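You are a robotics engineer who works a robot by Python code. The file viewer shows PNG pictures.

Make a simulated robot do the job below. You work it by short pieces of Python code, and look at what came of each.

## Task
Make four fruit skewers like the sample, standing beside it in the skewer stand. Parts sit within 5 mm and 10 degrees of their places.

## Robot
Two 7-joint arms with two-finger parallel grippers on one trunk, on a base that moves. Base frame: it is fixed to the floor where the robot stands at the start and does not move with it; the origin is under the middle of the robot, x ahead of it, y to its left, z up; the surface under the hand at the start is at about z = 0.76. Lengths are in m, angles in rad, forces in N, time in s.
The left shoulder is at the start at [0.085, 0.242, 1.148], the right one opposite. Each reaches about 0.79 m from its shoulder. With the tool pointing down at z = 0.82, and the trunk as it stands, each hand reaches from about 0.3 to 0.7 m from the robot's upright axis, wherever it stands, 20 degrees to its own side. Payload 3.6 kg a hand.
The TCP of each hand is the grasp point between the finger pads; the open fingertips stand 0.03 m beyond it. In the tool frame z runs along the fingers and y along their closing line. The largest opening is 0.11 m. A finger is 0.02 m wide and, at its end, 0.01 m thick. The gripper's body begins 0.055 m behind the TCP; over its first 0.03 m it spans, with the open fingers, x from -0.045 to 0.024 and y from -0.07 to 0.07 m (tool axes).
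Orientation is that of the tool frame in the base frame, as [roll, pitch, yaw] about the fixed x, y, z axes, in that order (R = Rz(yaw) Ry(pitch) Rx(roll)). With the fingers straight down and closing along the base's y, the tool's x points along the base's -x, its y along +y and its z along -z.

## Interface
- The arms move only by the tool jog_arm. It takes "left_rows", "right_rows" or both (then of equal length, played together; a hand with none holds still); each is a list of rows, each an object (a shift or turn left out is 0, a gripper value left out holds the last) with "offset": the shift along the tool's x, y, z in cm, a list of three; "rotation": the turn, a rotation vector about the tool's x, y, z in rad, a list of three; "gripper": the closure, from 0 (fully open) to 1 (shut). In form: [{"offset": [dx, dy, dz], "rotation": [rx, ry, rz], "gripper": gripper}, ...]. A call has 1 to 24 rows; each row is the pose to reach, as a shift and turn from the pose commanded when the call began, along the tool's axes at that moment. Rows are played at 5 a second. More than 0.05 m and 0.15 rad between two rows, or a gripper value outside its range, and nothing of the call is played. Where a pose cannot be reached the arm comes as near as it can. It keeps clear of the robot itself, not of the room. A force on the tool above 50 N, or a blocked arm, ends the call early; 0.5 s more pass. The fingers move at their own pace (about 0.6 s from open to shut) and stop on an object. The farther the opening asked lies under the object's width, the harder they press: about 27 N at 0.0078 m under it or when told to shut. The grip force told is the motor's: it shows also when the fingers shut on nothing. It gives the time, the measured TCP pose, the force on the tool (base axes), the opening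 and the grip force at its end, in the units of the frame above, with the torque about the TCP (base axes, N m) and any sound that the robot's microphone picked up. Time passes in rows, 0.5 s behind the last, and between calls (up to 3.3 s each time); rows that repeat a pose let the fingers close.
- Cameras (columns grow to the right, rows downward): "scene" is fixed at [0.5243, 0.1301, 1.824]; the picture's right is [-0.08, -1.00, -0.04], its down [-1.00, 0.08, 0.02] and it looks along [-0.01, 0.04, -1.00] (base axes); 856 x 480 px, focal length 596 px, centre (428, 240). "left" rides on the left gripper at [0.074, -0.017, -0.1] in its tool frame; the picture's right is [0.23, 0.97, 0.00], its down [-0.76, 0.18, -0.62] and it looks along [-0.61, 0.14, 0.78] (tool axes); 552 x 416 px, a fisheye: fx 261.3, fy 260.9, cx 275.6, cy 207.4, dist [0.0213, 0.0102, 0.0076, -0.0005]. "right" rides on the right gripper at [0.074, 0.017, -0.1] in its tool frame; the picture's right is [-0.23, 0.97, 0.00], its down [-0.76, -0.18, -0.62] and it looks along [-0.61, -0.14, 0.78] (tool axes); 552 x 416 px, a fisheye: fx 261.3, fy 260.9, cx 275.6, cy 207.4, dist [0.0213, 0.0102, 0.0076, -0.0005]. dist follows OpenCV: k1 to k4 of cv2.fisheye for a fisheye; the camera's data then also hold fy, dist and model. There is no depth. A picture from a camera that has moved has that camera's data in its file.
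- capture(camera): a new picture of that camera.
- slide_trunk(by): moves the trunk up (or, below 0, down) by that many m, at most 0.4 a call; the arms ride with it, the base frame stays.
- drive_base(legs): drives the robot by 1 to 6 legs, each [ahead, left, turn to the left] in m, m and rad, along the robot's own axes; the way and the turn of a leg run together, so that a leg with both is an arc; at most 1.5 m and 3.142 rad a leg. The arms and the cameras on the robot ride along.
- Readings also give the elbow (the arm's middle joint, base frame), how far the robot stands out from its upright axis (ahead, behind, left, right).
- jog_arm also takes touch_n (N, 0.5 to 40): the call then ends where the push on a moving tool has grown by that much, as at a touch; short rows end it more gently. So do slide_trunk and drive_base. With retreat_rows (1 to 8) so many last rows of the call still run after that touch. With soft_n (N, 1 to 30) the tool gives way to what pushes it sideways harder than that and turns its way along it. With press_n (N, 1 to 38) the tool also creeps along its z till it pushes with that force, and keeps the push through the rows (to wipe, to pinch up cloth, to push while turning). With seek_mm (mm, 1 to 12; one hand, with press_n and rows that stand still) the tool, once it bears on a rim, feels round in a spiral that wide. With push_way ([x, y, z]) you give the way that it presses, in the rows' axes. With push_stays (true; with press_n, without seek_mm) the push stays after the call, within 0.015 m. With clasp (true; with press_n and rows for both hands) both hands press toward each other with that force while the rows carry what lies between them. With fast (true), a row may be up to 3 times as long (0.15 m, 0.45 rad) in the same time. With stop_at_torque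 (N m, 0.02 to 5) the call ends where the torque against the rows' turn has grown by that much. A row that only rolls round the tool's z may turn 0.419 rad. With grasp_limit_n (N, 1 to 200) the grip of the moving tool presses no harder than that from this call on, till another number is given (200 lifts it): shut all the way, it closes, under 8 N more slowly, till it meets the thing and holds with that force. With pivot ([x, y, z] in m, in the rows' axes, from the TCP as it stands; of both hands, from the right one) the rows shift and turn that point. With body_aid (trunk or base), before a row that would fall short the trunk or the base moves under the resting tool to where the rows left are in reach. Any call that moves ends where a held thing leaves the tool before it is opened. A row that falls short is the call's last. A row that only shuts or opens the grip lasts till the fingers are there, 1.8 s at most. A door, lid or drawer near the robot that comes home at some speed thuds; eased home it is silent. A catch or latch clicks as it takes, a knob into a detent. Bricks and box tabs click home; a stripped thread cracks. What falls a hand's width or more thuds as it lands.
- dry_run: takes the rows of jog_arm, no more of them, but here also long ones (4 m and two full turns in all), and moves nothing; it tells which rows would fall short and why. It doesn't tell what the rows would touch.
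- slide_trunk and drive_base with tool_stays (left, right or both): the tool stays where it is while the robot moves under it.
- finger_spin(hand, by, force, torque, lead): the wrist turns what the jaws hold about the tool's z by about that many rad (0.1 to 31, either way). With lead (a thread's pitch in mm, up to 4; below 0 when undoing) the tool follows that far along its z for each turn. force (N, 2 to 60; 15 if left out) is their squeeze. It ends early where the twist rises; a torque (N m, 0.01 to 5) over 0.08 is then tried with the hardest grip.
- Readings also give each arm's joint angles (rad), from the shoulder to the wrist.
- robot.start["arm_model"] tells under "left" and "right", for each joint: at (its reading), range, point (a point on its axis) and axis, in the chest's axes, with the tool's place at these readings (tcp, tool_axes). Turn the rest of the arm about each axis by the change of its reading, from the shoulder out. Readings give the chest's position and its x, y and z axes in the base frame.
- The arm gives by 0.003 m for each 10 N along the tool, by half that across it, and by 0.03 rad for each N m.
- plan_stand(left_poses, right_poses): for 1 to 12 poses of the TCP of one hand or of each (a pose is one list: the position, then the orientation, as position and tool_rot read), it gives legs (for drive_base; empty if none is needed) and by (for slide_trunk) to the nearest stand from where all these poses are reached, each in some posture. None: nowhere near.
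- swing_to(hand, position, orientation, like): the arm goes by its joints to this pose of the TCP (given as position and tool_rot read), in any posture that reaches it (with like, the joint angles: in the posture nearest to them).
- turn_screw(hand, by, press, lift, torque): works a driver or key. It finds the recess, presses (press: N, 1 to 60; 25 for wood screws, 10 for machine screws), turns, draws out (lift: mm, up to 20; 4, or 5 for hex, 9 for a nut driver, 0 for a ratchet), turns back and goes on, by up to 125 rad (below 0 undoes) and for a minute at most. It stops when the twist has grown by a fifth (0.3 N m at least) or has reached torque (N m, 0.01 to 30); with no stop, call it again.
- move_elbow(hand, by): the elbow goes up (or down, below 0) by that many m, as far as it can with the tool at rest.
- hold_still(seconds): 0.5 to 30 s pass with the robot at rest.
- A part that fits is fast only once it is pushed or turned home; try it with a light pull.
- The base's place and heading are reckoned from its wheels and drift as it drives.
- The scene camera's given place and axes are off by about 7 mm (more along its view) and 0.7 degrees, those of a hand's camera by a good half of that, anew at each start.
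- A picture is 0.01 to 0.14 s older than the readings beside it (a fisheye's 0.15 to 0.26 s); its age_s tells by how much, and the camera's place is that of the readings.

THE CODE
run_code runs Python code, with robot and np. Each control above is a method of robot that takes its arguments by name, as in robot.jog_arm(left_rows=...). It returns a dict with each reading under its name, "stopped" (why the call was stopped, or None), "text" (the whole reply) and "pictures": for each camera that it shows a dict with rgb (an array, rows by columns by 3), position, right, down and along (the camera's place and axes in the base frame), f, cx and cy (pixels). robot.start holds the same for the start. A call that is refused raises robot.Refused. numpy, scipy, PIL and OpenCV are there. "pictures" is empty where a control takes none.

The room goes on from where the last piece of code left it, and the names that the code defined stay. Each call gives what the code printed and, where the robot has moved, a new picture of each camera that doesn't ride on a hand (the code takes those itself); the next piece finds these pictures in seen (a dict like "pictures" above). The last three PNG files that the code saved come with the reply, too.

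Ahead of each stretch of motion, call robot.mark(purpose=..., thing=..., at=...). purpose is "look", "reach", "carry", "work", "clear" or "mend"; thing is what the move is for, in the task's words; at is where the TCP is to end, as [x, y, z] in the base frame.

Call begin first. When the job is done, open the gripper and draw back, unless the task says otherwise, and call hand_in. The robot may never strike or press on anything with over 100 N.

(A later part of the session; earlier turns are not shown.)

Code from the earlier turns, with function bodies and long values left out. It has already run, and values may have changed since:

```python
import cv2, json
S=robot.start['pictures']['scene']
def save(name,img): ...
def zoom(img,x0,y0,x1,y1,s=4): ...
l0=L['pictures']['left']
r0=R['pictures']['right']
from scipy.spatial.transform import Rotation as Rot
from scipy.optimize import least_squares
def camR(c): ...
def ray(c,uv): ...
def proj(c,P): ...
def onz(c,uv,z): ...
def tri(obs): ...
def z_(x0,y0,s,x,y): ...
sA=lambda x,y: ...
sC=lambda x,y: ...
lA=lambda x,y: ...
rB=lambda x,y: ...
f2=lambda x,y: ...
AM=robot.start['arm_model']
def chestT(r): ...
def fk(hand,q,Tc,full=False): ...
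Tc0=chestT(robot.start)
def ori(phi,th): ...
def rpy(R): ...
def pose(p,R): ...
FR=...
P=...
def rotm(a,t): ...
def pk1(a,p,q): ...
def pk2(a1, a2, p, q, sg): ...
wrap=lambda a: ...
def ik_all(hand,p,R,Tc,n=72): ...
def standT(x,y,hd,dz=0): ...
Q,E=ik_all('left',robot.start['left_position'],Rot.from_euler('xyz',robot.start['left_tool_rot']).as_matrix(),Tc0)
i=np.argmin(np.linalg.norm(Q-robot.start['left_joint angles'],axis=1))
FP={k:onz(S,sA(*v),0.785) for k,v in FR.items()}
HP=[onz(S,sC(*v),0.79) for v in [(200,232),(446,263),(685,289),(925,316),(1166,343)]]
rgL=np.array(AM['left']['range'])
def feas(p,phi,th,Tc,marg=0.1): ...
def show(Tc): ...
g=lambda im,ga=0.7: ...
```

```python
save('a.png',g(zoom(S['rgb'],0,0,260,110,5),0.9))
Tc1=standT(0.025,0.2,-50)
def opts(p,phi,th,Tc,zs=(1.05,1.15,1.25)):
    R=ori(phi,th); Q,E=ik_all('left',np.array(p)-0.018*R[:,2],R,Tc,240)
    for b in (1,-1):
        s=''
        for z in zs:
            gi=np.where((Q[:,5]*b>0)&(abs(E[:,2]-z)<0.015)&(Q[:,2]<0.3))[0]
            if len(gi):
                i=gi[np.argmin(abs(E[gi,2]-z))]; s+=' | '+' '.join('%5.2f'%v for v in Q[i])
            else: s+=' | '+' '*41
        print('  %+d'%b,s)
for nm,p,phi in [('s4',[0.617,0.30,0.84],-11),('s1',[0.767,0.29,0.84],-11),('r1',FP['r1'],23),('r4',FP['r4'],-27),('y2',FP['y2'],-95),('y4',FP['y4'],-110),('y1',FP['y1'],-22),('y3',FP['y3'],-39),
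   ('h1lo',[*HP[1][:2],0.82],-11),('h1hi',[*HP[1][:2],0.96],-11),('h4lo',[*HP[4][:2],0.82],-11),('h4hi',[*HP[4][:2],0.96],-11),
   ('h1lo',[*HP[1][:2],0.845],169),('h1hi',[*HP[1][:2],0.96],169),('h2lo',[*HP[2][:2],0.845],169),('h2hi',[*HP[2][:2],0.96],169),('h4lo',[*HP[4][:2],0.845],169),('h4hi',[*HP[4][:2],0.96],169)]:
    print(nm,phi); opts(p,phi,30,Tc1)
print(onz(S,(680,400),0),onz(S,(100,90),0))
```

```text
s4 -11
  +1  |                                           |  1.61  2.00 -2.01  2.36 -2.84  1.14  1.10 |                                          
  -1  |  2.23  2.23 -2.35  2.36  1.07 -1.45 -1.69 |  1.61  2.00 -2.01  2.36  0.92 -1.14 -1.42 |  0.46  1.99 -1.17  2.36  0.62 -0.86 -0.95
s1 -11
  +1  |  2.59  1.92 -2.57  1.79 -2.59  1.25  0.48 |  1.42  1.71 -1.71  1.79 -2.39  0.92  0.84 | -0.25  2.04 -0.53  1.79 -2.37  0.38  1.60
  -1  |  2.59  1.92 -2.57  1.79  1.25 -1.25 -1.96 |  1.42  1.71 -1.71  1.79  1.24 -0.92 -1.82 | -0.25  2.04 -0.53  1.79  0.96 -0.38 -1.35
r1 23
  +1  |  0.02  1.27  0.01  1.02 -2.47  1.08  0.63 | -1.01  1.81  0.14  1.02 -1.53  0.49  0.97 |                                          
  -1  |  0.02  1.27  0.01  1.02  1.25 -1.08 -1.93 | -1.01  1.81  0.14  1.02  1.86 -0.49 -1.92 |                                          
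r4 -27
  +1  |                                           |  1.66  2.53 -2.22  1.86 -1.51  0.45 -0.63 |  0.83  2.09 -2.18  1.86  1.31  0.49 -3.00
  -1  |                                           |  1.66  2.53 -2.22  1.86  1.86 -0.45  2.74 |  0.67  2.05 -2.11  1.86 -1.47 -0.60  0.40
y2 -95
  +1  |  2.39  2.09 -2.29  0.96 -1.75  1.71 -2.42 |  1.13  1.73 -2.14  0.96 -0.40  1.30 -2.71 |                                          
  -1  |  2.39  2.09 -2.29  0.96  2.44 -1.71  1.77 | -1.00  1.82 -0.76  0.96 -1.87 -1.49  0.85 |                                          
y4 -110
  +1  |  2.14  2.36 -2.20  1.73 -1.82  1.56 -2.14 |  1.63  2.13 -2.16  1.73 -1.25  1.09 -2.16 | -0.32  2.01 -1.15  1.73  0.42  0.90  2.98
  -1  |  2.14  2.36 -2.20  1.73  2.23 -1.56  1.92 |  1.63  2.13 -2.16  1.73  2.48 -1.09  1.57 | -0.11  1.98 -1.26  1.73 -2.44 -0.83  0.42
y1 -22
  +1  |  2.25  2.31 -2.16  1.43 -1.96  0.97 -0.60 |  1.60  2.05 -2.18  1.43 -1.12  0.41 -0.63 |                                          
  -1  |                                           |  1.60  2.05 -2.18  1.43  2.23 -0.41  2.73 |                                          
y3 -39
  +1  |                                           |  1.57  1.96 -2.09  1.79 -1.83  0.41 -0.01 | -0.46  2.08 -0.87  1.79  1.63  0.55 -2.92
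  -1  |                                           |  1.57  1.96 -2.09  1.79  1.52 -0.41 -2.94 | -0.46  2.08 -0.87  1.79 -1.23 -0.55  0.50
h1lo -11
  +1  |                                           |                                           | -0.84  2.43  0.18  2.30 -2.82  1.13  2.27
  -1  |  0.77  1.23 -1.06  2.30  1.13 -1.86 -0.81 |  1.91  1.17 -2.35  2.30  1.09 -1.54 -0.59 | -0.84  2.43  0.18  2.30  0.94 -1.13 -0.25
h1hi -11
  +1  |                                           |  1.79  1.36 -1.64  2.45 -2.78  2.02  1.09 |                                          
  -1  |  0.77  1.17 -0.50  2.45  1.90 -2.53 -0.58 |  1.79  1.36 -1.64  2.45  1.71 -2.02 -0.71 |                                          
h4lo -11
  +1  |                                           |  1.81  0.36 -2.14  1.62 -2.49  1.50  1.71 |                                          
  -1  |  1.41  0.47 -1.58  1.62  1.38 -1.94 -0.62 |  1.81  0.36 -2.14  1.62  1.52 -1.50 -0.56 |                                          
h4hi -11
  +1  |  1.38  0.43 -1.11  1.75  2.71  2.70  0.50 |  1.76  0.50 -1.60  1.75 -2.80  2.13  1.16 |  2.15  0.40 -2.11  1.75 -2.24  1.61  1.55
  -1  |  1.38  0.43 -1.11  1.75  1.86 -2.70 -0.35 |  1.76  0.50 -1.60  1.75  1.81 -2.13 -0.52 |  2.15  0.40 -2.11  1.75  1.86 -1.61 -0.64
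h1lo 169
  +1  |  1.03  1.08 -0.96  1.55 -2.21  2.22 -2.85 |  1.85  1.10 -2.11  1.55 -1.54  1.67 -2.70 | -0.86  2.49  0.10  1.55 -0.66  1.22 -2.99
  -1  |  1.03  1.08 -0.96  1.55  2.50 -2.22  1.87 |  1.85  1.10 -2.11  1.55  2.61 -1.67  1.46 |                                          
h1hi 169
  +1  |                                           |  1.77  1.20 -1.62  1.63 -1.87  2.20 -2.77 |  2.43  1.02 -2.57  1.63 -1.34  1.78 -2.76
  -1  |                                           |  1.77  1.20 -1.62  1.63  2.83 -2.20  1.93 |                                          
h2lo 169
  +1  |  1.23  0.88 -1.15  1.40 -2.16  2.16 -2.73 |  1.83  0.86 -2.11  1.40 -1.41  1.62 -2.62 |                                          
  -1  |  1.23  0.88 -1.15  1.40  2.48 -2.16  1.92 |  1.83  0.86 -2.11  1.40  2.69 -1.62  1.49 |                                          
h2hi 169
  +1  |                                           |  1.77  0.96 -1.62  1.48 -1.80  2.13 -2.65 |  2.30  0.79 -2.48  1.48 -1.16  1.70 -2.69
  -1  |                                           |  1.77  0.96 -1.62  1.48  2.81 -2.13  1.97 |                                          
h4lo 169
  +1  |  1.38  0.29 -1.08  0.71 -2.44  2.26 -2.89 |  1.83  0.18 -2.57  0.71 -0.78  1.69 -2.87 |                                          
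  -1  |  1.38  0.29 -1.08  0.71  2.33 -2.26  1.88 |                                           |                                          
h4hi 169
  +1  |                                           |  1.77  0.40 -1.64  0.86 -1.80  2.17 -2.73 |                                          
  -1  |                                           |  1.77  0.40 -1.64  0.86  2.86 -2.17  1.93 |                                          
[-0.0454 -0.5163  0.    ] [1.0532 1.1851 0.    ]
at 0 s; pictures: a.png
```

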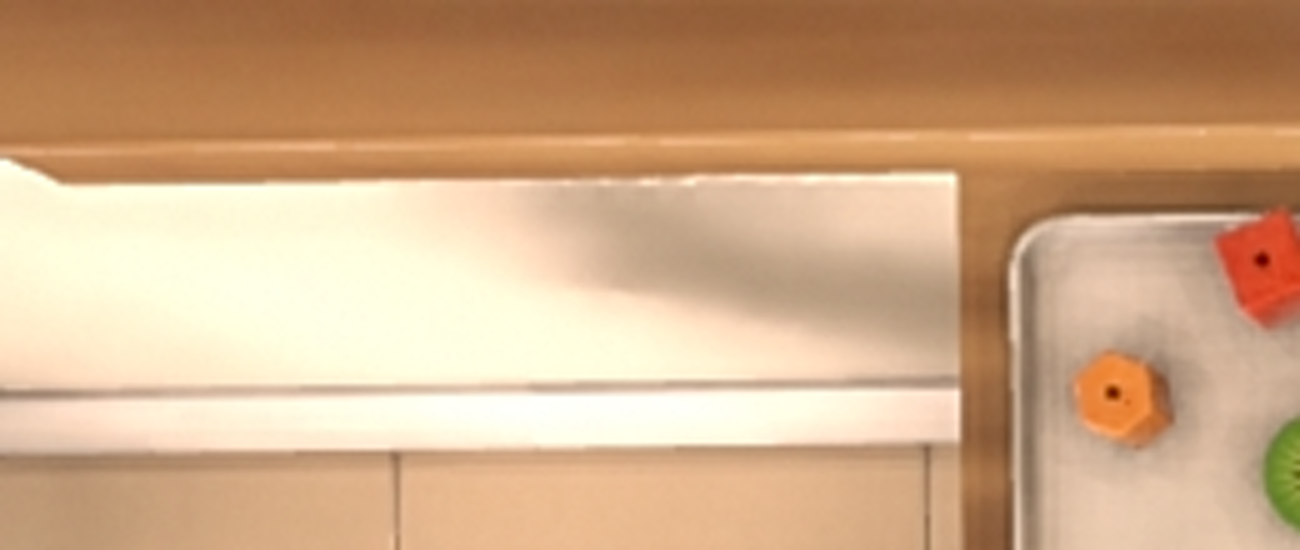

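```python
TASK=[('s4',[0.617,0.30,0.84],-11,30),('s1',[0.767,0.29,0.84],-11,30),('r1',FP['r1']-[0.01,0,0.01],23,30),('o1',FP['o1'],10,30),('r4',FP['r4'],-27,30),('r3',FP['r3'],-2,30),('y2',FP['y2'],-95,26),('y4',FP['y4'],-110,26),('y1',FP['y1'],-22,26),('y3',FP['y3'],-39,26),
   ('h1lo',[*HP[1][:2],0.82],-11,30),('h1hi',[*HP[1][:2],0.96],-11,30),('h4lo',[*HP[4][:2],0.82],-11,30),('h4hi',[*HP[4][:2],0.96],-11,30),
   ('f1lo',[*HP[1][:2],0.845],169,26),('f1hi',[*HP[1][:2],0.96],169,26),('f2lo',[*HP[2][:2],0.845],169,26),('f2hi',[*HP[2][:2],0.96],169,26)]
def margin(p,phi,th,Tc,b):
    R=ori(phi,th); Q,E=ik_all('left',np.array(p)-0.018*R[:,2],R,Tc,60)
    gi=(Q[:,5]*b>0)&(Q[:,2]<-0.8)&(E[:,2]>1.03)
    if not gi.any(): return -1
    Q=Q[gi]; m=np.minimum(np.minimum(Q-rgL[:,0],rgL[:,1]-Q).min(1),abs(Q[:,5])-0.3)
    return m.max()
print(' '*26+' '.join('%5s'%t[0] for t in TASK))
for st in [(0.025,0.2,-50,0),(0.025,0.12,-50,0),(0.025,0.05,-50,0),(0.025,0.15,-60,0),(0.025,0.10,-40,0),(0.025,0.12,-50,-0.05),(0.025,0.05,-40,-0.05),(0.025,0.12,-40,-0.05)]:
    Tc=standT(*st)
    for b in (1,-1):
        print('%-23s%+d '%(st,b)+' '.join('%5.2f'%margin(p,phi,th,Tc,b) for _,p,phi,th in TASK))
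```

```text
s4    s1    r1    o1    r4    r3    y2    y4    y1    y3  h1lo  h1hi  h4lo  h4hi  f1lo  f1hi  f2lo  f2hi
(0.025, 0.2, -50, 0)   +1  0.02  0.52  0.49  0.26  0.07  0.23  0.43  0.51  0.42  0.35 -1.00  0.06  0.36  0.52  0.39  0.34  0.47  0.44
(0.025, 0.2, -50, 0)   -1  0.15  0.65  0.49  0.26  0.63  0.53  0.62  0.49  0.42  0.22  0.21  0.06  0.87  0.77  0.45  0.12  0.47  0.14
(0.025, 0.12, -50, 0)  +1  0.22  0.54  0.30  0.13  0.17  0.38  0.18  0.43  0.59  0.34 -1.00 -1.00  0.26  0.43  0.30  0.19  0.45  0.40
(0.025, 0.12, -50, 0)  -1  0.22  0.54  0.30  0.09  0.77  0.63  0.43  0.62  0.59  0.45  0.08 -1.00  0.57  0.44  0.45  0.12  0.46  0.13
(0.025, 0.05, -50, 0)  +1  0.22  0.52  0.39 -1.00  0.17  0.58 -1.00  0.37  0.57  0.48 -1.00 -1.00  0.13  0.20  0.15  0.02  0.37  0.28
(0.025, 0.05, -50, 0)  -1  0.34  0.52  0.20 -1.00  0.73  0.74 -1.00  0.73  0.57  0.56  0.04 -1.00  0.34  0.20  0.46  0.11  0.47  0.13
(0.025, 0.15, -60, 0)  +1  0.21  0.46  0.17  0.37  0.08  0.38  0.17  0.47  0.71  0.34 -1.00 -1.00  0.23  0.38  0.32  0.22  0.48  0.42
(0.025, 0.15, -60, 0)  -1  0.21  0.46  0.17  0.27  0.70  0.78  0.43  0.69  0.80  0.58  0.04 -1.00  0.50  0.38  0.46  0.13  0.47  0.14
(0.025, 0.1, -40, 0)   +1  0.21  0.56  0.58  0.34  0.31  0.37  0.22  0.61  0.37  0.35 -1.00  0.01  0.32  0.52  0.26  0.19  0.39  0.34
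(0.025, 0.1, -40, 0)   -1  0.26  0.56  0.58  0.18  0.65  0.48  0.26  0.48  0.37  0.17  0.16  0.01  0.68  0.56  0.43  0.10  0.44  0.11
(0.025, 0.12, -50, -0.05)+1  0.16  0.63  0.45  0.41  0.32  0.44  0.32  0.40  0.66  0.41 -1.00 -1.00  0.34  0.45  0.26  0.13  0.44  0.35
(0.025, 0.12, -50, -0.05)-1  0.16  0.63  0.44  0.33  0.66  0.53  0.65  0.48  0.66  0.40 -1.00 -1.00  0.50  0.45  0.31 -1.00  0.32 -1.00
(0.025, 0.05, -40, -0.05)+1  0.27  0.70  0.63  0.47  0.51  0.51 -1.00  0.50  0.60  0.55 -1.00 -1.00  0.31  0.39  0.16  0.03  0.34  0.24
(0.025, 0.05, -40, -0.05)-1  0.27  0.66  0.59 -1.00  0.62  0.51 -1.00  0.48  0.60  0.35  0.03 -1.00  0.43  0.39  0.30 -1.00  0.30 -1.00
(0.025, 0.12, -40, -0.05)+1  0.18  0.67  0.68  0.42  0.30  0.36  0.44  0.57  0.52  0.52  0.03  0.06  0.40  0.59  0.26  0.16  0.39  0.31
(0.025, 0.12, -40, -0.05)-1  0.18  0.77  0.72  0.41  0.48  0.36  0.11  0.44  0.45  0.21  0.11  0.06  0.69  0.65  0.29 -1.00  0.30 -1.00
at 0 s; pictures: none, as the robot has not moved
```

```python
TASK=[('s4',[0.61,0.30,0.84],-35,30),('r1',FP['r1']-[0.01,0,0.01],23,30),('o1',FP['o1']-[0.01,0,0.01],15,30),('r4',FP['r4']-[0.01,0,0.01],-27,30),('y2',FP['y2']-[0.01,0,0.01],-95,26),('y4',FP['y4']-[0.01,0,0.01],-110,26),('y1',FP['y1']-[0.01,0,0.01],-22,26),
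   ('h1lo',[HP[1][0]-0.01,HP[1][1],0.82],-11,28),('h1hi',[HP[1][0]-0.01,HP[1][1],0.96],-11,28),('h2lo',[HP[2][0]-0.01,HP[2][1],0.82],-11,28),('h4lo',[HP[4][0]-0.01,HP[4][1],0.82],-11,28),
   ('f1hi',[*HP[1][:2],0.96],169,26),('f2lo',[*HP[2][:2],0.845],169,26),('f3lo',[*HP[3][:2],0.845],169,26)]
res=[]
for hd in (-25,-30,-35,-40,-45):
  for y in (0.08,0.13,0.18,0.23,0.28):
    for dz in (-0.05,0,0.05):
        Tc=standT(0.025,y,hd,dz); ms=[margin(p,phi,th,Tc,1) for _,p,phi,th in TASK]; res.append((min(ms[:-1]),(y,hd,dz),ms))
res.sort(key=lambda r:-r[0])
print(' '*22+' '.join('%5s'%t[0] for t in TASK))
for r in res[:14]: print('%-22s'%(r[1],)+' '.join('%5.2f'%v for v in r[2]))
print()
for st in [(0.10,0.05,0),(0.10,0.10,0),(0.0,0.1,-20),(0.025,0.13,-15)]:
    Tc=standT(*st); print('%-22s'%(st,)+' '.join('%5.2f'%margin(p,phi,th,Tc,1) for _,p,phi,th in TASK))
```

```text
s4    r1    o1    r4    y2    y4    y1  h1lo  h1hi  h2lo  h4lo  f1hi  f2lo  f3lo
(0.23, -35, 0)         0.25  0.64  0.57  0.26  0.86  0.61  0.27  0.24  0.37  0.35  0.32  0.23  0.23 -1.00
(0.28, -40, -0.05)     0.20  0.61  0.56  0.26  0.84  0.50  0.52  0.35  0.45  0.43  0.31  0.22  0.24 -1.00
(0.23, -35, -0.05)     0.23  0.65  0.63  0.31  0.93  0.58  0.50  0.31  0.39  0.42  0.34  0.18  0.25 -1.00
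(0.23, -40, -0.05)     0.18  0.64  0.62  0.18  0.82  0.56  0.51  0.26  0.30  0.35  0.46  0.24  0.34  0.23
(0.18, -35, -0.05)     0.23  0.69  0.65  0.28  0.79  0.65  0.49  0.24  0.25  0.35  0.46  0.18  0.32  0.26
(0.28, -40, 0)         0.17  0.64  0.55  0.32  0.71  0.53  0.30  0.26  0.44  0.36  0.27  0.27  0.22 -1.00
(0.18, -30, 0)         0.34  0.64  0.59  0.26  0.81  0.70  0.28  0.20  0.32  0.32  0.34  0.17  0.22  0.06
(0.23, -40, 0)         0.24  0.62  0.56  0.17  0.78  0.57  0.27  0.17  0.29  0.31  0.42  0.29  0.33  0.20
(0.28, -45, 0)         0.15  0.62  0.53  0.32  0.67  0.52  0.31  0.22  0.35  0.35  0.41  0.33  0.33 -1.00
(0.18, -40, -0.05)     0.20  0.67  0.50  0.15  0.72  0.61  0.51  0.17  0.17  0.30  0.49  0.22  0.38  0.37
(0.28, -45, -0.05)     0.15  0.60  0.60  0.18  0.73  0.48  0.52  0.28  0.36  0.40  0.44  0.29  0.34  0.13
(0.13, -35, -0.05)     0.27  0.69  0.58  0.24  0.58  0.68  0.50  0.16  0.14  0.26  0.44  0.14  0.34  0.36
(0.18, -30, -0.05)     0.28  0.71  0.65  0.36  0.86  0.68  0.48  0.28  0.34  0.38  0.37  0.12  0.23  0.11
(0.23, -45, 0)         0.21  0.61  0.35  0.12  0.70  0.52  0.31  0.12  0.20  0.26  0.44  0.33  0.41  0.34

(0.1, 0.05, 0)         0.50 -1.00  0.46  0.36 -1.00  0.87  0.81  0.20  0.31  0.30  0.07  0.02  0.10  0.05
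(0.1, 0.1, 0)          0.47 -1.00  0.62  0.37  0.65  0.92  0.77  0.26  0.42  0.31 -1.00  0.07  0.02 -1.00
(0.0, 0.1, -20)        0.58 -1.00 -1.00  0.23 -1.00  0.85  0.73  0.25  0.40  0.32  0.35  0.10  0.06 -1.00
(0.025, 0.13, -15)     0.53 -1.00  0.46  0.19  0.46  0.99  0.75  0.27  0.47  0.35  0.16  0.12  0.03 -1.00
at 0 s; pictures: none, as the robot has not moved
```

```python
robot.mark(purpose='reach',thing='skewer sticks and fruit on the tray',at=[0.48,0.266,1.067])
r=robot.drive_base(legs=[[-0.042,0.211,-0.628]])
print(r['text']); print(r['pictures'].keys())
l1=robot.capture(camera='left')['pictures']['left']; r1=robot.capture(camera='right')['pictures']['right']
up=lambda c,s=2:cv2.resize(c['rgb'],None,fx=s,fy=s,interpolation=cv2.INTER_CUBIC)
save('l.png',up(l1));save('r.png',up(r1))
last=r
```

```text
time: 2.1
left_position: [0.4783, 0.2641, 1.0666]
left_tool_rot: [-3.141, -0.001, 2.519]
left_ft_force: [-0.4, 1.0, -0.3]
left_torque: [0.01, 0.01, -0.01]
left_finger_gap: 0.1099
left_grip_force: 0.1
left_joint angles: [1.717, 1.328, -1.079, 2.361, 2.833, -2.428, 2.018]
left_elbow: [0.4881, 0.5352, 1.1582]
right_position: [0.3611, -0.0277, 1.0137]
right_tool_rot: [-3.141, 0.001, 2.518]
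right_ft_force: [-1.3, -0.7, -0.5]
right_torque: [-0.01, 0.0, 0.0]
right_finger_gap: 0.1102
right_grip_force: 0.0
right_joint angles: [2.033, 0.215, -1.684, 1.822, -1.857, 1.751, -2.105]
right_elbow: [0.1729, -0.2435, 1.2294]
trunk travel left (down, up): [-0.264, 0.499]
robot x, y, heading: [0.0219, 0.2085, -0.621]
stands out: [0.47, 0.3, 0.607, 0.333]
chest position: [0.0763, 0.1693, 1.1506]
chest axes: [[0.7975, -0.5753, -0.1818], [0.5851, 0.811, 0.0002], [0.1473, -0.1065, 0.9833]]
dict_keys([])
at 2 s; pictures: scene, l.png, r.png
```

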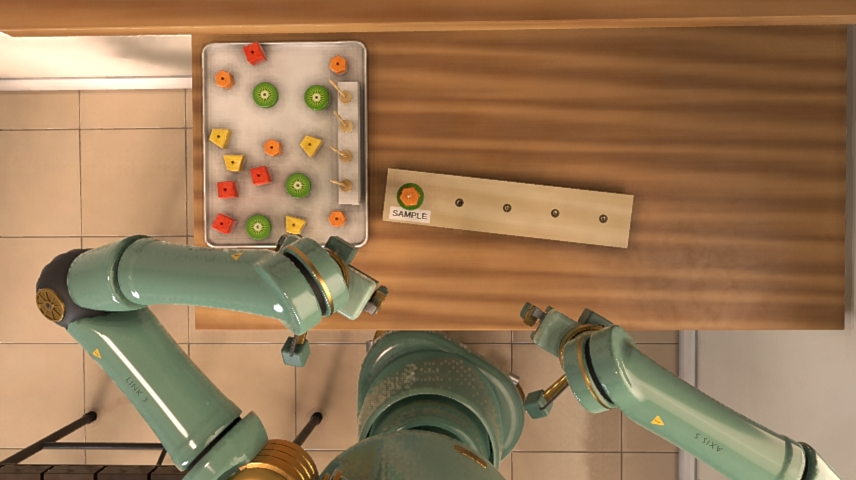

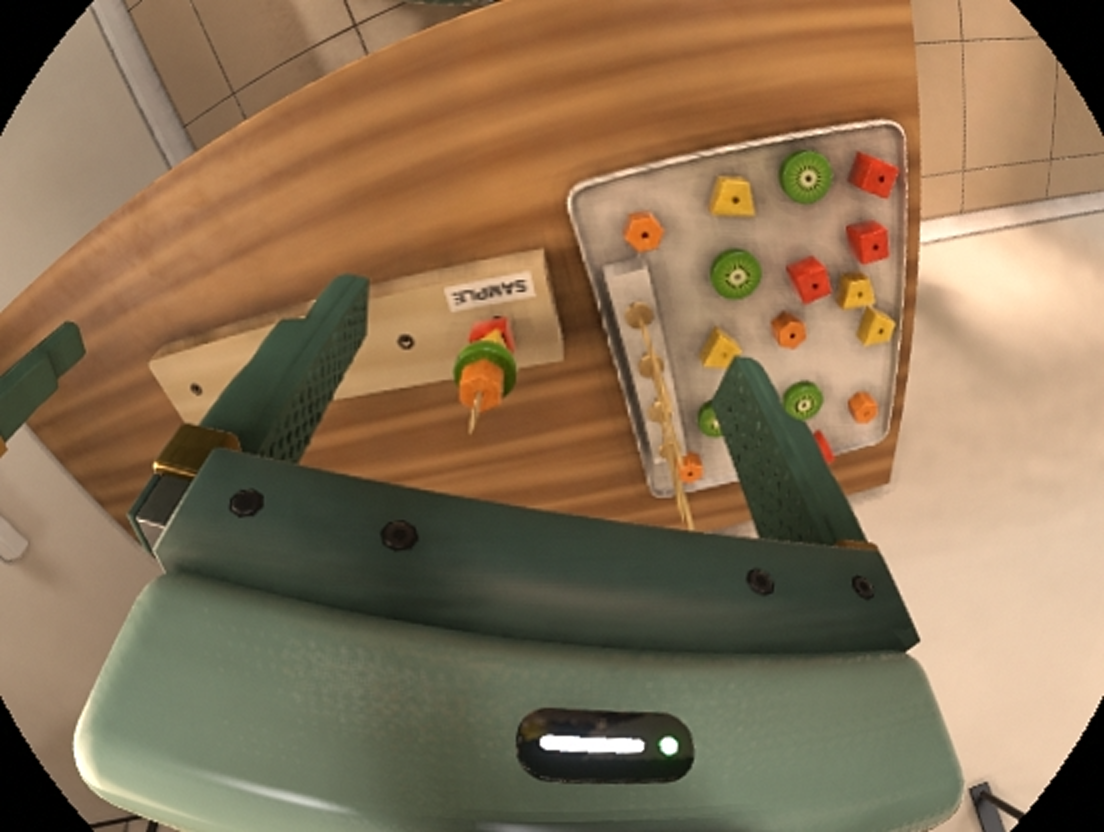

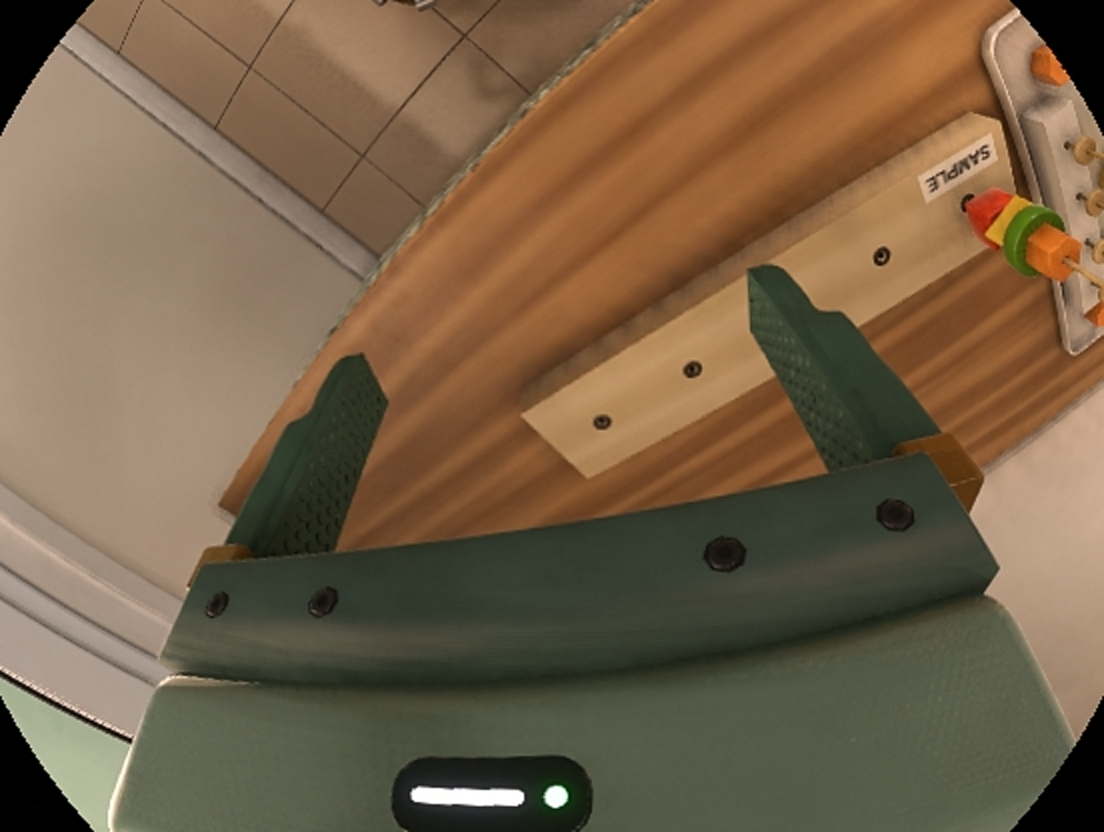

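```python
Tc=chestT(last)
save('a.png',zoom(l1['rgb'],190,110,310,230,9))
save('b.png',zoom(r1['rgb'],432,40,552,160,9))
save('c.png',zoom(l1['rgb'],280,55,460,270,6))
```

```text
at 2 s; pictures: a.png, b.png, c.png
```

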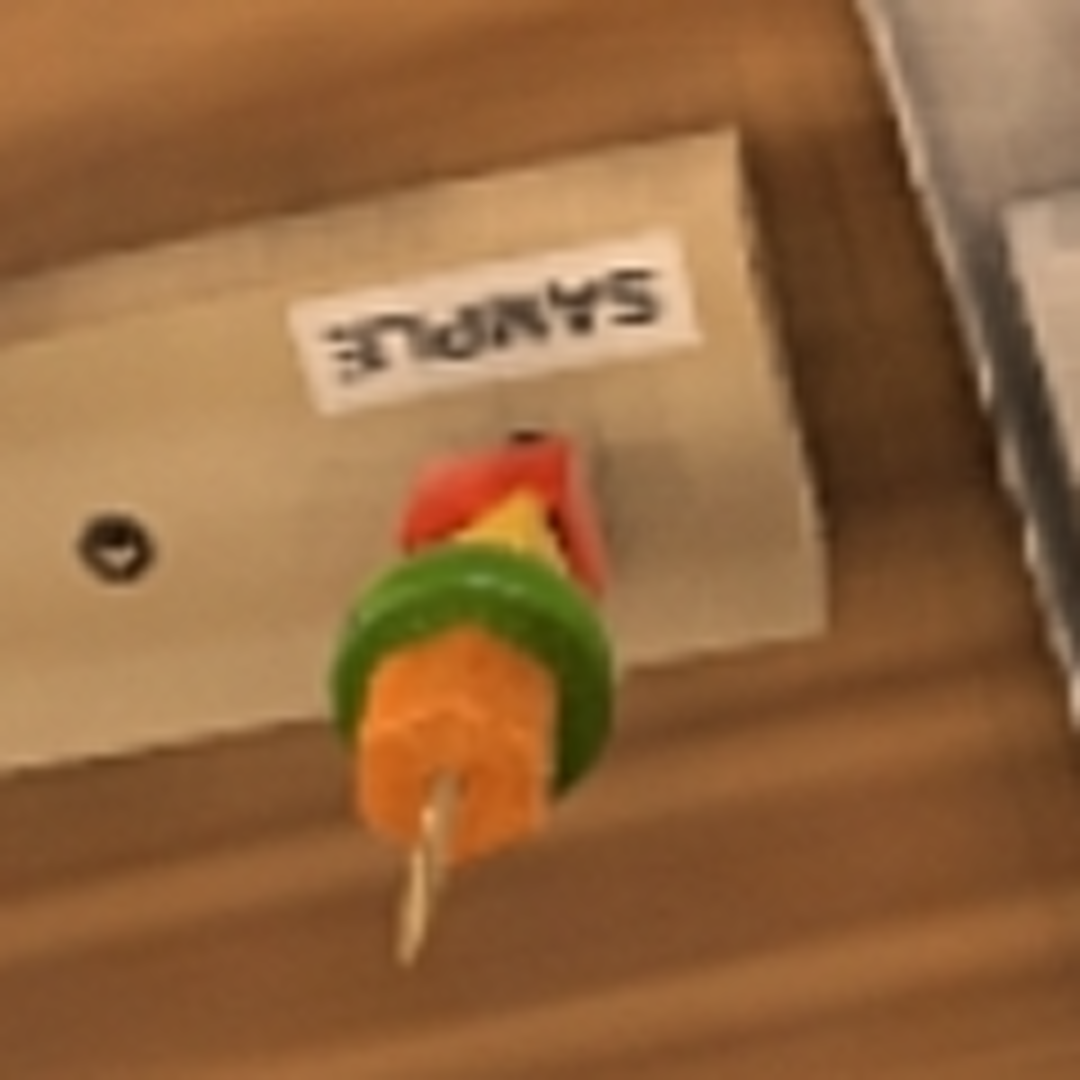

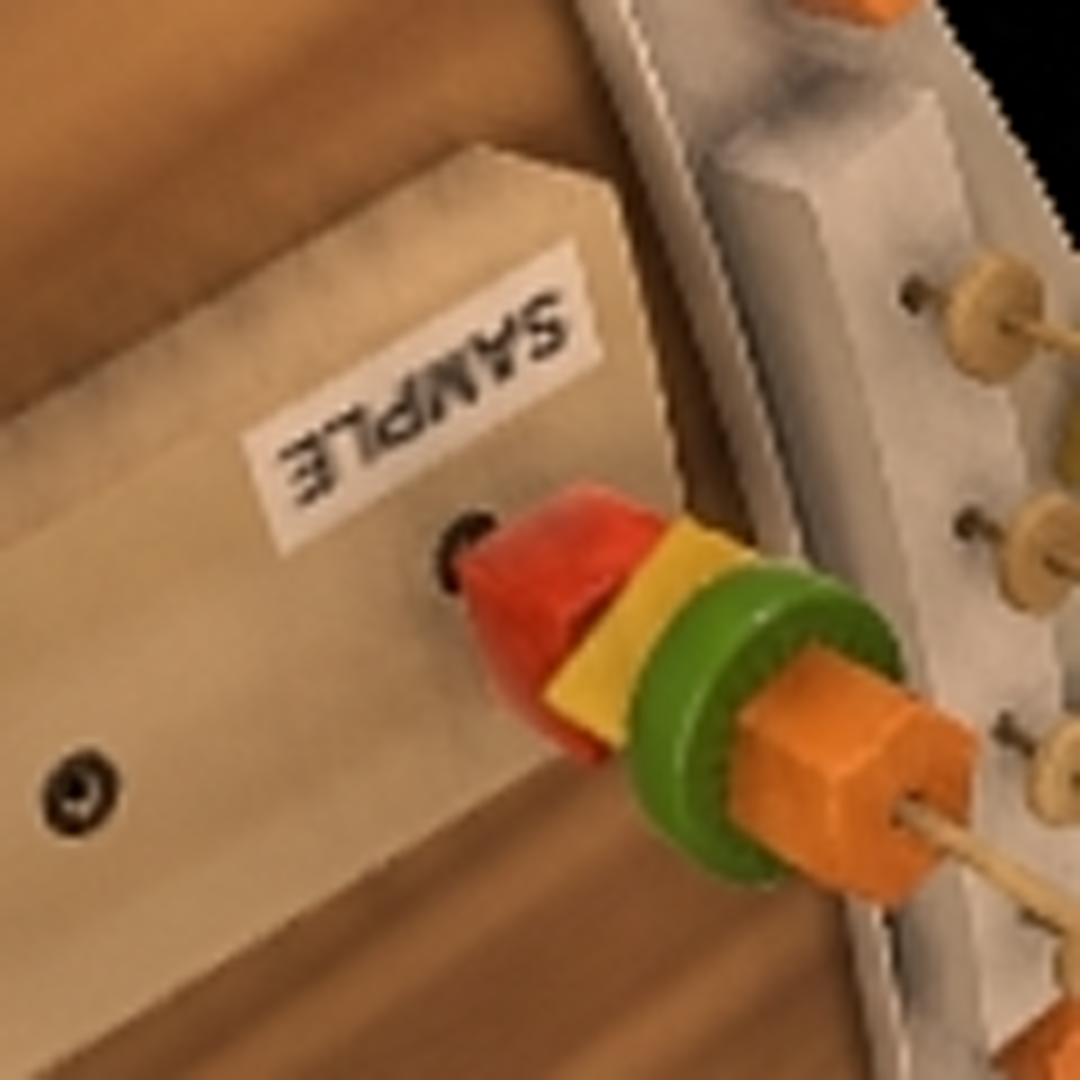

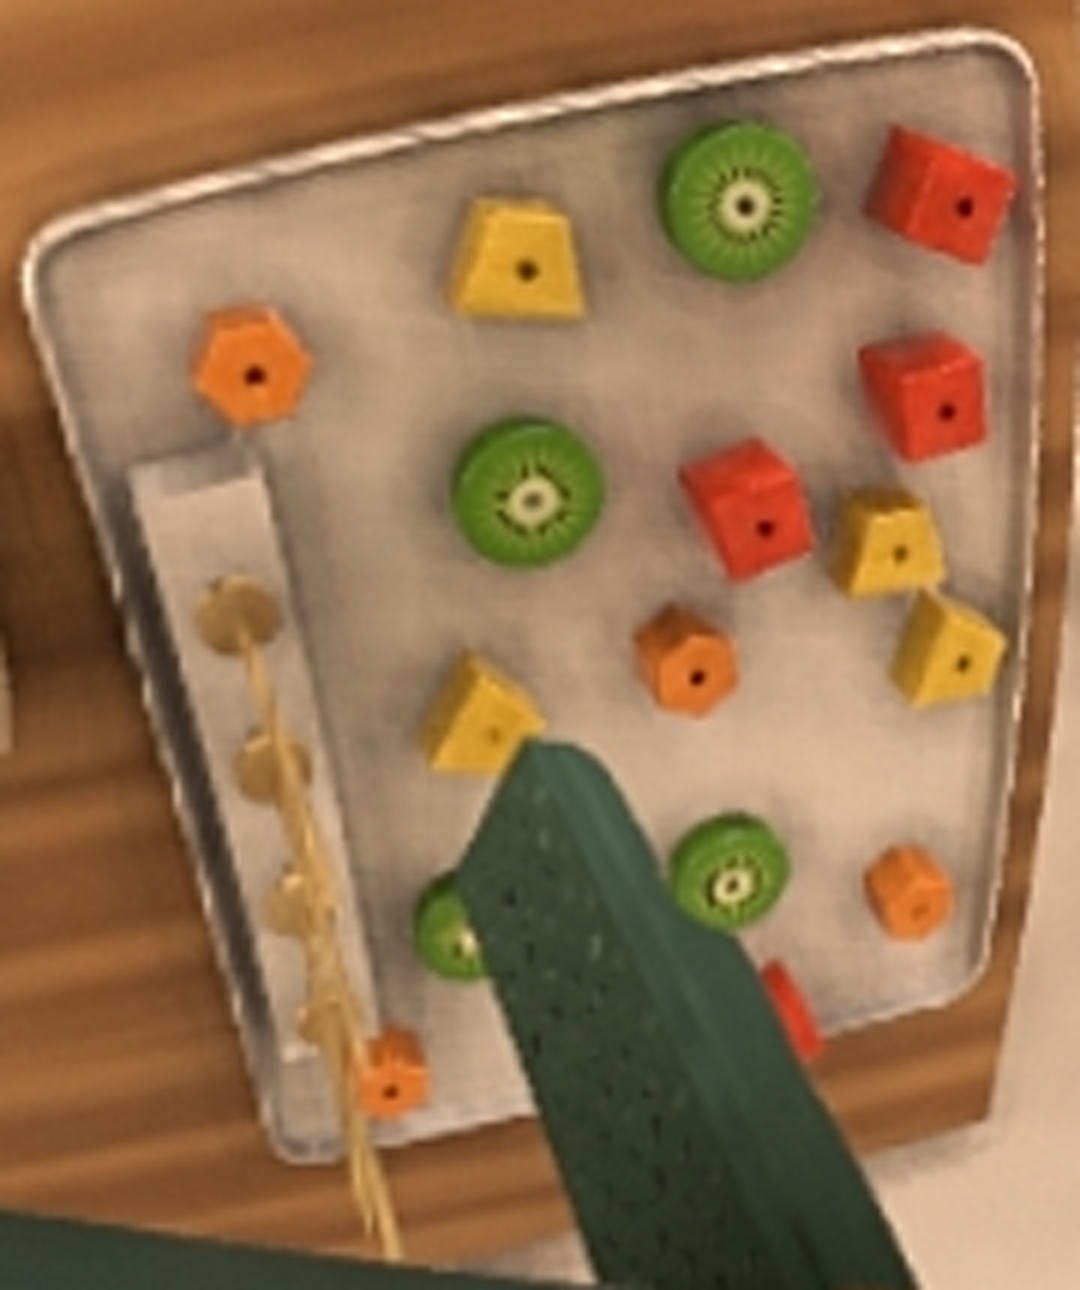

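```python
from scipy import ndimage as ndi
def spot(c,uv,rad,ch=None,frac=0.5):
    "sub-pixel middle of a dark spot of radius rad px near uv"
    s=8; w=int(np.ceil(rad*1.7+2)); x0=int(round(uv[0]))-w;y0=int(round(uv[1]))-w
    im=c['rgb']
    if x0<0 or y0<0 or x0+2*w+1>im.shape[1] or y0+2*w+1>im.shape[0]: return None
    p=im[y0:y0+2*w+1,x0:x0+2*w+1].astype(np.float32); p=p[...,0] if ch is None else p[...,ch]
    p=cv2.resize(p,None,fx=s,fy=s,interpolation=cv2.INTER_CUBIC)
    yy,xx=np.mgrid[:p.shape[0],:p.shape[1]]; X=x0+(xx+.5)/s-.5;Y=y0+(yy+.5)/s-.5
    u=np.array(uv,float)
    for it in range(3):
        d=np.hypot(X-u[0],Y-u[1]); lo=p[d<rad+0.8].min(); bg=np.median(p[(d>rad*1.15+0.7)&(d<rad*1.5+1.3)])
        m=(p<lo+frac*(bg-lo))&(d<rad*1.4+1.0)
        lab,n=ndi.label(m)
        if n==0: return None
        sz=ndi.sum(m&(d<rad+0.8),lab,range(1,n+1)); m=lab==(1+np.argmax(sz))
        hull=cv2.convexHull(np.stack([xx[m],yy[m]],1).astype(np.int32)); mm=np.zeros(p.shape,np.uint8); cv2.fillConvexPoly(mm,hull,1); m=mm>0
        u=np.array([X[m].mean(),Y[m].mean()])
    return u,np.sqrt(m.sum()/np.pi)/s,bg-lo
VIEWS={'S':('S',S,0),'l0':('L',l0,0),'r0':('R',r0,0),'l1':('L',l1,1),'r1':('R',r1,1)}
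OBS={}
def ob(v,k,uv,rad=None,sig=0.3):
    if rad:
        o=spot(VIEWS[v][1],uv,rad)
        if o is None: print('miss',v,k); return
        if np.linalg.norm(o[0]-uv)>1.2: print('shift',v,k,o[0]-uv)
        uv=o[0]
    OBS[(v,k)]=(np.array(uv,float),sig)
for k,v in FR.items(): ob('S',k,sA(*v),1.3)
for k,v in zip(['h1','h2','h3','h4'],[(446,263),(685,289),(925,316),(1166,343)]): ob('S',k,sC(*v),4)
for k,v in {'o4':lA(955,401),'k3':lA(1162,622),'y3':lA(1001,797),'y4':f2(579,408),'k4':f2(643,419),'r4':f2(693,444),'r2':f2(604,487),'r3':f2(663,485),'y2':f2(633,506)}.items(): ob('l0',k,v,1.2)
for k,v in {'h2':f2(203,344),'h3':f2(136,319),'h4':f2(76,295)}.items(): ob('l0',k,v,3)
for k,v in {'o4':(362,291),'y4':(557,244),'k4':(684,220),'k3':(464,436),'r2':(611,492),'r3':(749,412),'y2':(663,521),'y1':(661,614),'o3':(511,604),'y3':(359,635)}.items(): ob('r0',k,rB(*v),1.2)
for k,v in {'h1':(724,355),'h2':(614,357),'h3':(499,361),'h4':(391,366)}.items(): ob('r0',k,f2(*v),4.5)
lC=lambda x,y:z_(280,55,6,x,y); lD=lambda x,y:z_(190,110,9,x,y); rD=lambda x,y:z_(432,40,9,x,y)
for k,v in {'o4':(255,375),'y4':(527,271),'k4':(745,206),'r4':(964,207),'r3':(947,411),'k3':(532,501),'r2':(765,527),'y2':(899,553),'y1':(962,663),'o3':(697,678),'k1':(732,886),'o2':(390,1091)}.items(): ob('l1',k,lC(*v),1.4)
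ob('l1','h1',lD(117,548),4); ob('l1','h4',f2(196,389),3)
for k,v in {'h1':rD(81,793),'h3':f2(692,369),'h4':f2(602,422)}.items(): ob('r1',k,v,4.3)
# corners
ob('S','cFL',sC(63,352),sig=.5);ob('S','cBL',sC(90,91),sig=.5);ob('S','cBR',sC(1320,226),sig=.5);ob('S','cFR',sC(1288,491),sig=.5)
ob('l1','cBL',lD(826,630),sig=.5);ob('l0','cBL',lA(523,592),sig=.5);ob('r1','cFL',rD(610,185),sig=.5);ob('r0','cFL',rB(143,316),sig=.5)
ob('r1','cFR',f2(521,413),sig=.7);ob('r1','cBR',f2(589,478),sig=.7);ob('r0','cFR',f2(321,319),sig=.7);ob('l0','cFR',f2(41,247),sig=.7);ob('l1','cFR',f2(149,364),sig=.7)
ob('l1','tip0',lD(405,966),sig=.7); ob('l1','top0',lD(445,780),sig=.7); ob('r1','top0',rD(903,812),sig=.7); ob('S','top0',sC(199,232),sig=.7); ob('S','tip0',sC(195,232),sig=.7)
CAL={'S':np.zeros(6),'L':np.zeros(6),'R':np.zeros(6),'odo':np.zeros(3)}
def fix(c,grp,post=1,cal=None,dv=None):
    cal=cal or CAL; d=cal[grp]+(0 if dv is None else dv); R=camR(c); p=np.array(c['position'])+R@d[:3]; R=R@Rot.from_rotvec(d[3:]).as_matrix()
    if not post and grp!='S':
        o=cal['odo']; Rz=Rot.from_euler('z',o[2]).as_matrix(); p=Rz@p+[o[0],o[1],0]; R=Rz@R
    n=dict(c); n.update(position=p,right=R[:,0],down=R[:,1],along=R[:,2]); return n
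V=lambda v:fix(VIEWS[v][1],VIEWS[v][0],VIEWS[v][2])
PT={}
def bundle(verbose=True):
    keys=sorted({k for v,k in OBS}); keys=[k for k in keys if sum(1 for v,kk in OBS if kk==k)>=2 or k in FR]
    vs=list(VIEWS)
    for k in keys:
        if k not in PT:
            o=[(V(v),uv) for (v,kk),(uv,s) in OBS.items() if kk==k]; PT[k]=tri(o)[0] if len(o)>1 else onz(o[0][0],o[0][1],0.785)
    grp=['r','y','k','o','h']; ki={k:i for i,k in enumerate(keys)}
    def gz(k): return grp.index(k[0]) if (k in FR or k in('h1','h2','h3','h4')) else (4 if k[0]=='c' and len(k)==3 else None)
    byv={v:[(ki[k],uv,s) for (vv,k),(uv,s) in OBS.items() if vv==v and k in ki] for v in vs}
    byv={v:(np.array([a[0] for a in l]),np.array([a[1] for a in l]),np.array([a[2] for a in l])) for v,l in byv.items() if l}; vs=list(byv)
    gi=np.array([[ki[k],gz(k)] for k in keys if gz(k) is not None])
    x0=np.concatenate([CAL['S'],CAL['L'],CAL['R'],CAL['odo'],np.full(5,0.785),np.zeros(6*len(vs)),np.concatenate([PT[k] for k in keys])])
    def un(x): return {'S':x[:6],'L':x[6:12],'R':x[12:18],'odo':x[18:21]},x[21:26],x[26:26+6*len(vs)].reshape(-1,6),x[26+6*len(vs):].reshape(-1,3)
    def f(x,det=False):
        cal,zs,dv,P=un(x); out=[]; D={}
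        for j,v in enumerate(vs):
            gname,c,post=VIEWS[v]; i,uv,s=byv[v]; e=proj(fix(c,gname,post,cal,dv[j]),P[i])-uv; out.append((e/s[:,None]).ravel()); D[v]=(i,e)
        out+= [cal['S']/np.array([.004,.004,.008,.007,.007,.007]),cal['L']/np.array([.0025,.0025,.004,.004,.004,.004]),cal['R']/np.array([.0025,.0025,.004,.004,.004,.004]),cal['odo']/np.array([.006,.006,.015]),
               (dv/np.array([.0003]*3+[.001]*3)).ravel(),(P[gi[:,0],2]-zs[gi[:,1]])/0.0004]
        return D if det else np.concatenate(out)
    s=least_squares(f,x0,loss='soft_l1',f_scale=2.0,x_scale=0.001)
    cal,zs,dv,P=un(s.x); CAL.update({k:v.copy() for k,v in cal.items()}); PT.update({k:P[i].copy() for k,i in ki.items()})
    sd=np.sqrt(np.diag(np.linalg.inv(s.jac.T@s.jac)))
    global ZS,DV; ZS=dict(zip(grp,zs)); DV=dict(zip(vs,dv))
    if verbose:
        print('CAL',{k:np.round(v*1000,1) for k,v in CAL.items()}); print('sd L',np.round(sd[6:12]*1000,1),'z',zs,sd[21:26])
        for v,(i,e) in f(s.x,True).items():
            n=np.linalg.norm(e,axis=1); print(v,len(n),'rms %.2f'%np.sqrt((n**2).mean()),[(keys[a],np.round(b,1).tolist()) for a,b,m in zip(i,e,n) if m>0.9],np.round(DV[v]*1000,1))
bundle()
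for k in PT: print(k,PT[k])
```

```text
shift l0 y4 [0.445  1.2538]
shift l0 r4 [0.7698 2.1434]
shift l0 r2 [-0.6845  1.421 ]
CAL {'S': array([ 3.7,  0.3,  5.7, -8.4, 11.9,  0. ]), 'L': array([ 1.9, -0.3, -5.1, -2.3,  1.7, -8.5]), 'R': array([-0. ,  0.5,  3. , -3. , -8. ,  3.3]), 'odo': array([-0.4, -0.1, -3.2])}
sd L [2.3 1.9 3.1 2.4 2.7 2.9] z [0.7931 0.7844 0.7776 0.7863 0.7949] [0.0051 0.0052 0.0052 0.0051 0.0049]
S 26 rms 0.23 [] [ 0.   0.   0.  -0.1  0.2  0. ]
l0 14 rms 0.27 [] [ 0.2  0.1 -0.2 -0.4  0.5 -0.6]
r0 16 rms 0.18 [] [-0.1  0.1  0.  -0.4 -1.   0.3]
l1 18 rms 0.34 [('cFR', [-0.8, -0.8])] [-0.1 -0.1  0.1  0.3 -0.4  0.2]
r1 7 rms 0.46 [] [ 0.1 -0.1 -0.   0.2  0.6 -0.1]
cBL [0.6301 0.2153 0.7949]
cBR [ 0.5486 -0.198   0.7949]
cFL [0.542  0.2325 0.795 ]
cFR [ 0.4605 -0.18    0.7949]
h1 [0.5613 0.098  0.795 ]
h2 [0.5451 0.0175 0.7949]
h3 [ 0.5291 -0.0633  0.7948]
h4 [ 0.5128 -0.144   0.795 ]
k1 [0.7791 0.4213 0.7776]
k2 [0.766  0.3308 0.7776]
k3 [0.6157 0.3775 0.7776]
k4 [0.5495 0.4547 0.7776]
o1 [0.8111 0.4899 0.7863]
o2 [0.8181 0.2871 0.7863]
o3 [0.6847 0.4151 0.7864]
o4 [0.5515 0.3129 0.7863]
r1 [0.8499 0.4315 0.7931]
r2 [0.6377 0.4398 0.7931]
r3 [0.618  0.5008 0.7931]
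r4 [0.5599 0.5124 0.7931]
tip0 [0.5717 0.1758 0.9385]
top0 [0.5733 0.1762 0.8966]
y1 [0.712  0.5072 0.7844]
y2 [0.6651 0.4865 0.7843]
y3 [0.6844 0.3486 0.7845]
y4 [0.5473 0.3894 0.7844]
at 2 s; pictures: none, as the robot has not moved
```

```python
L0,L1,R0,R1,SS=V('l0'),V('l1'),V('r0'),V('r1'),V('S')
rowd=(PT['h1']-PT['h4'])/3; PT['h0']=PT['h1']+rowd; print('h0',PT['h0'],np.linalg.norm(rowd),np.degrees(np.arctan2(rowd[1],rowd[0]))-90)
c0=np.array([0.575,0.177,0])
def rel(P): d=P-c0; return 'z %.4f r %.1f ang %.1f'%(P[2],1000*np.hypot(d[0],d[1]),np.degrees(np.arctan2(d[1],d[0])))
for nm,o in {'red FL':[(L1,lD(570,437)),(R1,rD(590,482)),(L0,lA(420,425))],'red FR':[(L1,lD(425,463)),(R1,rD(455,553)),(L0,lA(305,385))],
  'yel a':[(L1,lD(525,490)),(R1,rD(680,517)),(L0,lA(372,478))]}.items():
    P,e=tri(o); print(nm,P,rel(P),e)
for z in (0.84,0.845):
    print('yel b',rel(onz(R1,rD(545,697),z)),onz(R1,rD(545,697),z),'yel a',onz(R1,rD(680,517),z),'l0',onz(L0,lA(245,482),z),onz(L0,lA(372,478),z))
for uv in [(150,228),(168,192),(217,184),(250,228),(228,273),(185,280)]: 
    P=onz(SS,sC(*uv),0.8966); d=P-PT['top0']; print('hex',np.hypot(*d[:2]),np.degrees(np.arctan2(d[1],d[0])))
for uv in [(833,775),(905,712),(975,745),(885,905),(833,870)]: 
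    P=onz(R1,rD(*uv),0.8966); d=P-PT['top0']; print('hex r',np.hypot(*d[:2]),np.degrees(np.arctan2(d[1],d[0])))
for uv in [(473,315),(586,318),(565,213),(492,213)]: print('y4',(onz(L1,lC(*uv),ZS['y'])-PT['y4'])*1000)
for uv in [(480,930),(572,955),(535,1020),(482,1005)]: print('y4 S',(onz(SS,sA(*uv),ZS['y'])-PT['y4'])*1000)
for uv in [(300,695),(378,680),(393,758),(312,773)]: print('r2 S',(onz(SS,sA(*uv),ZS['r'])-PT['r2'])*1000)
```

```text
h0 [0.5774 0.1787 0.795 ] 0.08227589051022455 -11.31833338111744
red FL [0.565  0.1938 0.8151] z 0.8151 r 19.6 ang 120.9 [array([ 0.1, -0.3]), array([-0.4, -0.2]), array([-0.1,  0.5])]
red FR [0.5599 0.1672 0.8139] z 0.8139 r 18.0 ang -147.0 [array([-0.5, -0.3]), array([0. , 0.5]), array([0.5, 0.2])]
yel a [0.5588 0.1908 0.8418] z 0.8418 r 21.3 ang 139.5 [array([ 0. , -0.3]), array([-0.2, -0. ]), array([-0.1,  0.4])]
yel b z 0.8400 r 19.1 ang -107.8 [0.5692 0.1588 0.84  ] yel a [0.5608 0.1922 0.84  ] l0 [0.5679 0.1607 0.84  ] [0.5595 0.1903 0.84  ]
yel b z 0.8450 r 23.1 ang -117.1 [0.5645 0.1564 0.845 ] yel a [0.5563 0.1892 0.845 ] l0 [0.5632 0.1627 0.845 ] [0.555  0.1919 0.845 ]
hex 0.01566967724257298 79.60590014786942
hex 0.01611728359518054 33.555894285698386
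hex 0.015941917375709314 -23.74559781099583
hex 0.015450523999926559 -89.31334408114684
hex 0.015078592663874164 -150.21235999067935
hex 0.015321646155920288 157.07954701402184
hex r 0.016933248869928648 -145.7836101256914
hex r 0.0142618803866783 162.43055241113814
hex r 0.014080602058932893 88.09046928699597
hex r 0.014378119588317927 -30.55087905721493
hex r 0.013881307924976636 -90.90101240691997
y4 [  7.8464 -16.595   -0.0115]
y4 [17.8921 12.9524 -0.0115]
y4 [-11.5805  13.8452  -0.0115]
y4 [-17.164   -4.8647  -0.0115]
y4 S [16.8277 11.8569 -0.0115]
y4 S [  5.4137 -19.5835  -0.0115]
y4 S [-16.1011  -4.6035  -0.0115]
y4 S [-9.3216 13.5067 -0.0115]
r2 S [12.3352 14.432   0.0109]
r2 S [ 15.1354 -13.1578   0.0109]
r2 S [-12.1343 -15.932    0.0109]
r2 S [-14.8689  12.7137   0.0109]
at 2 s; pictures: none, as the robot has not moved
```

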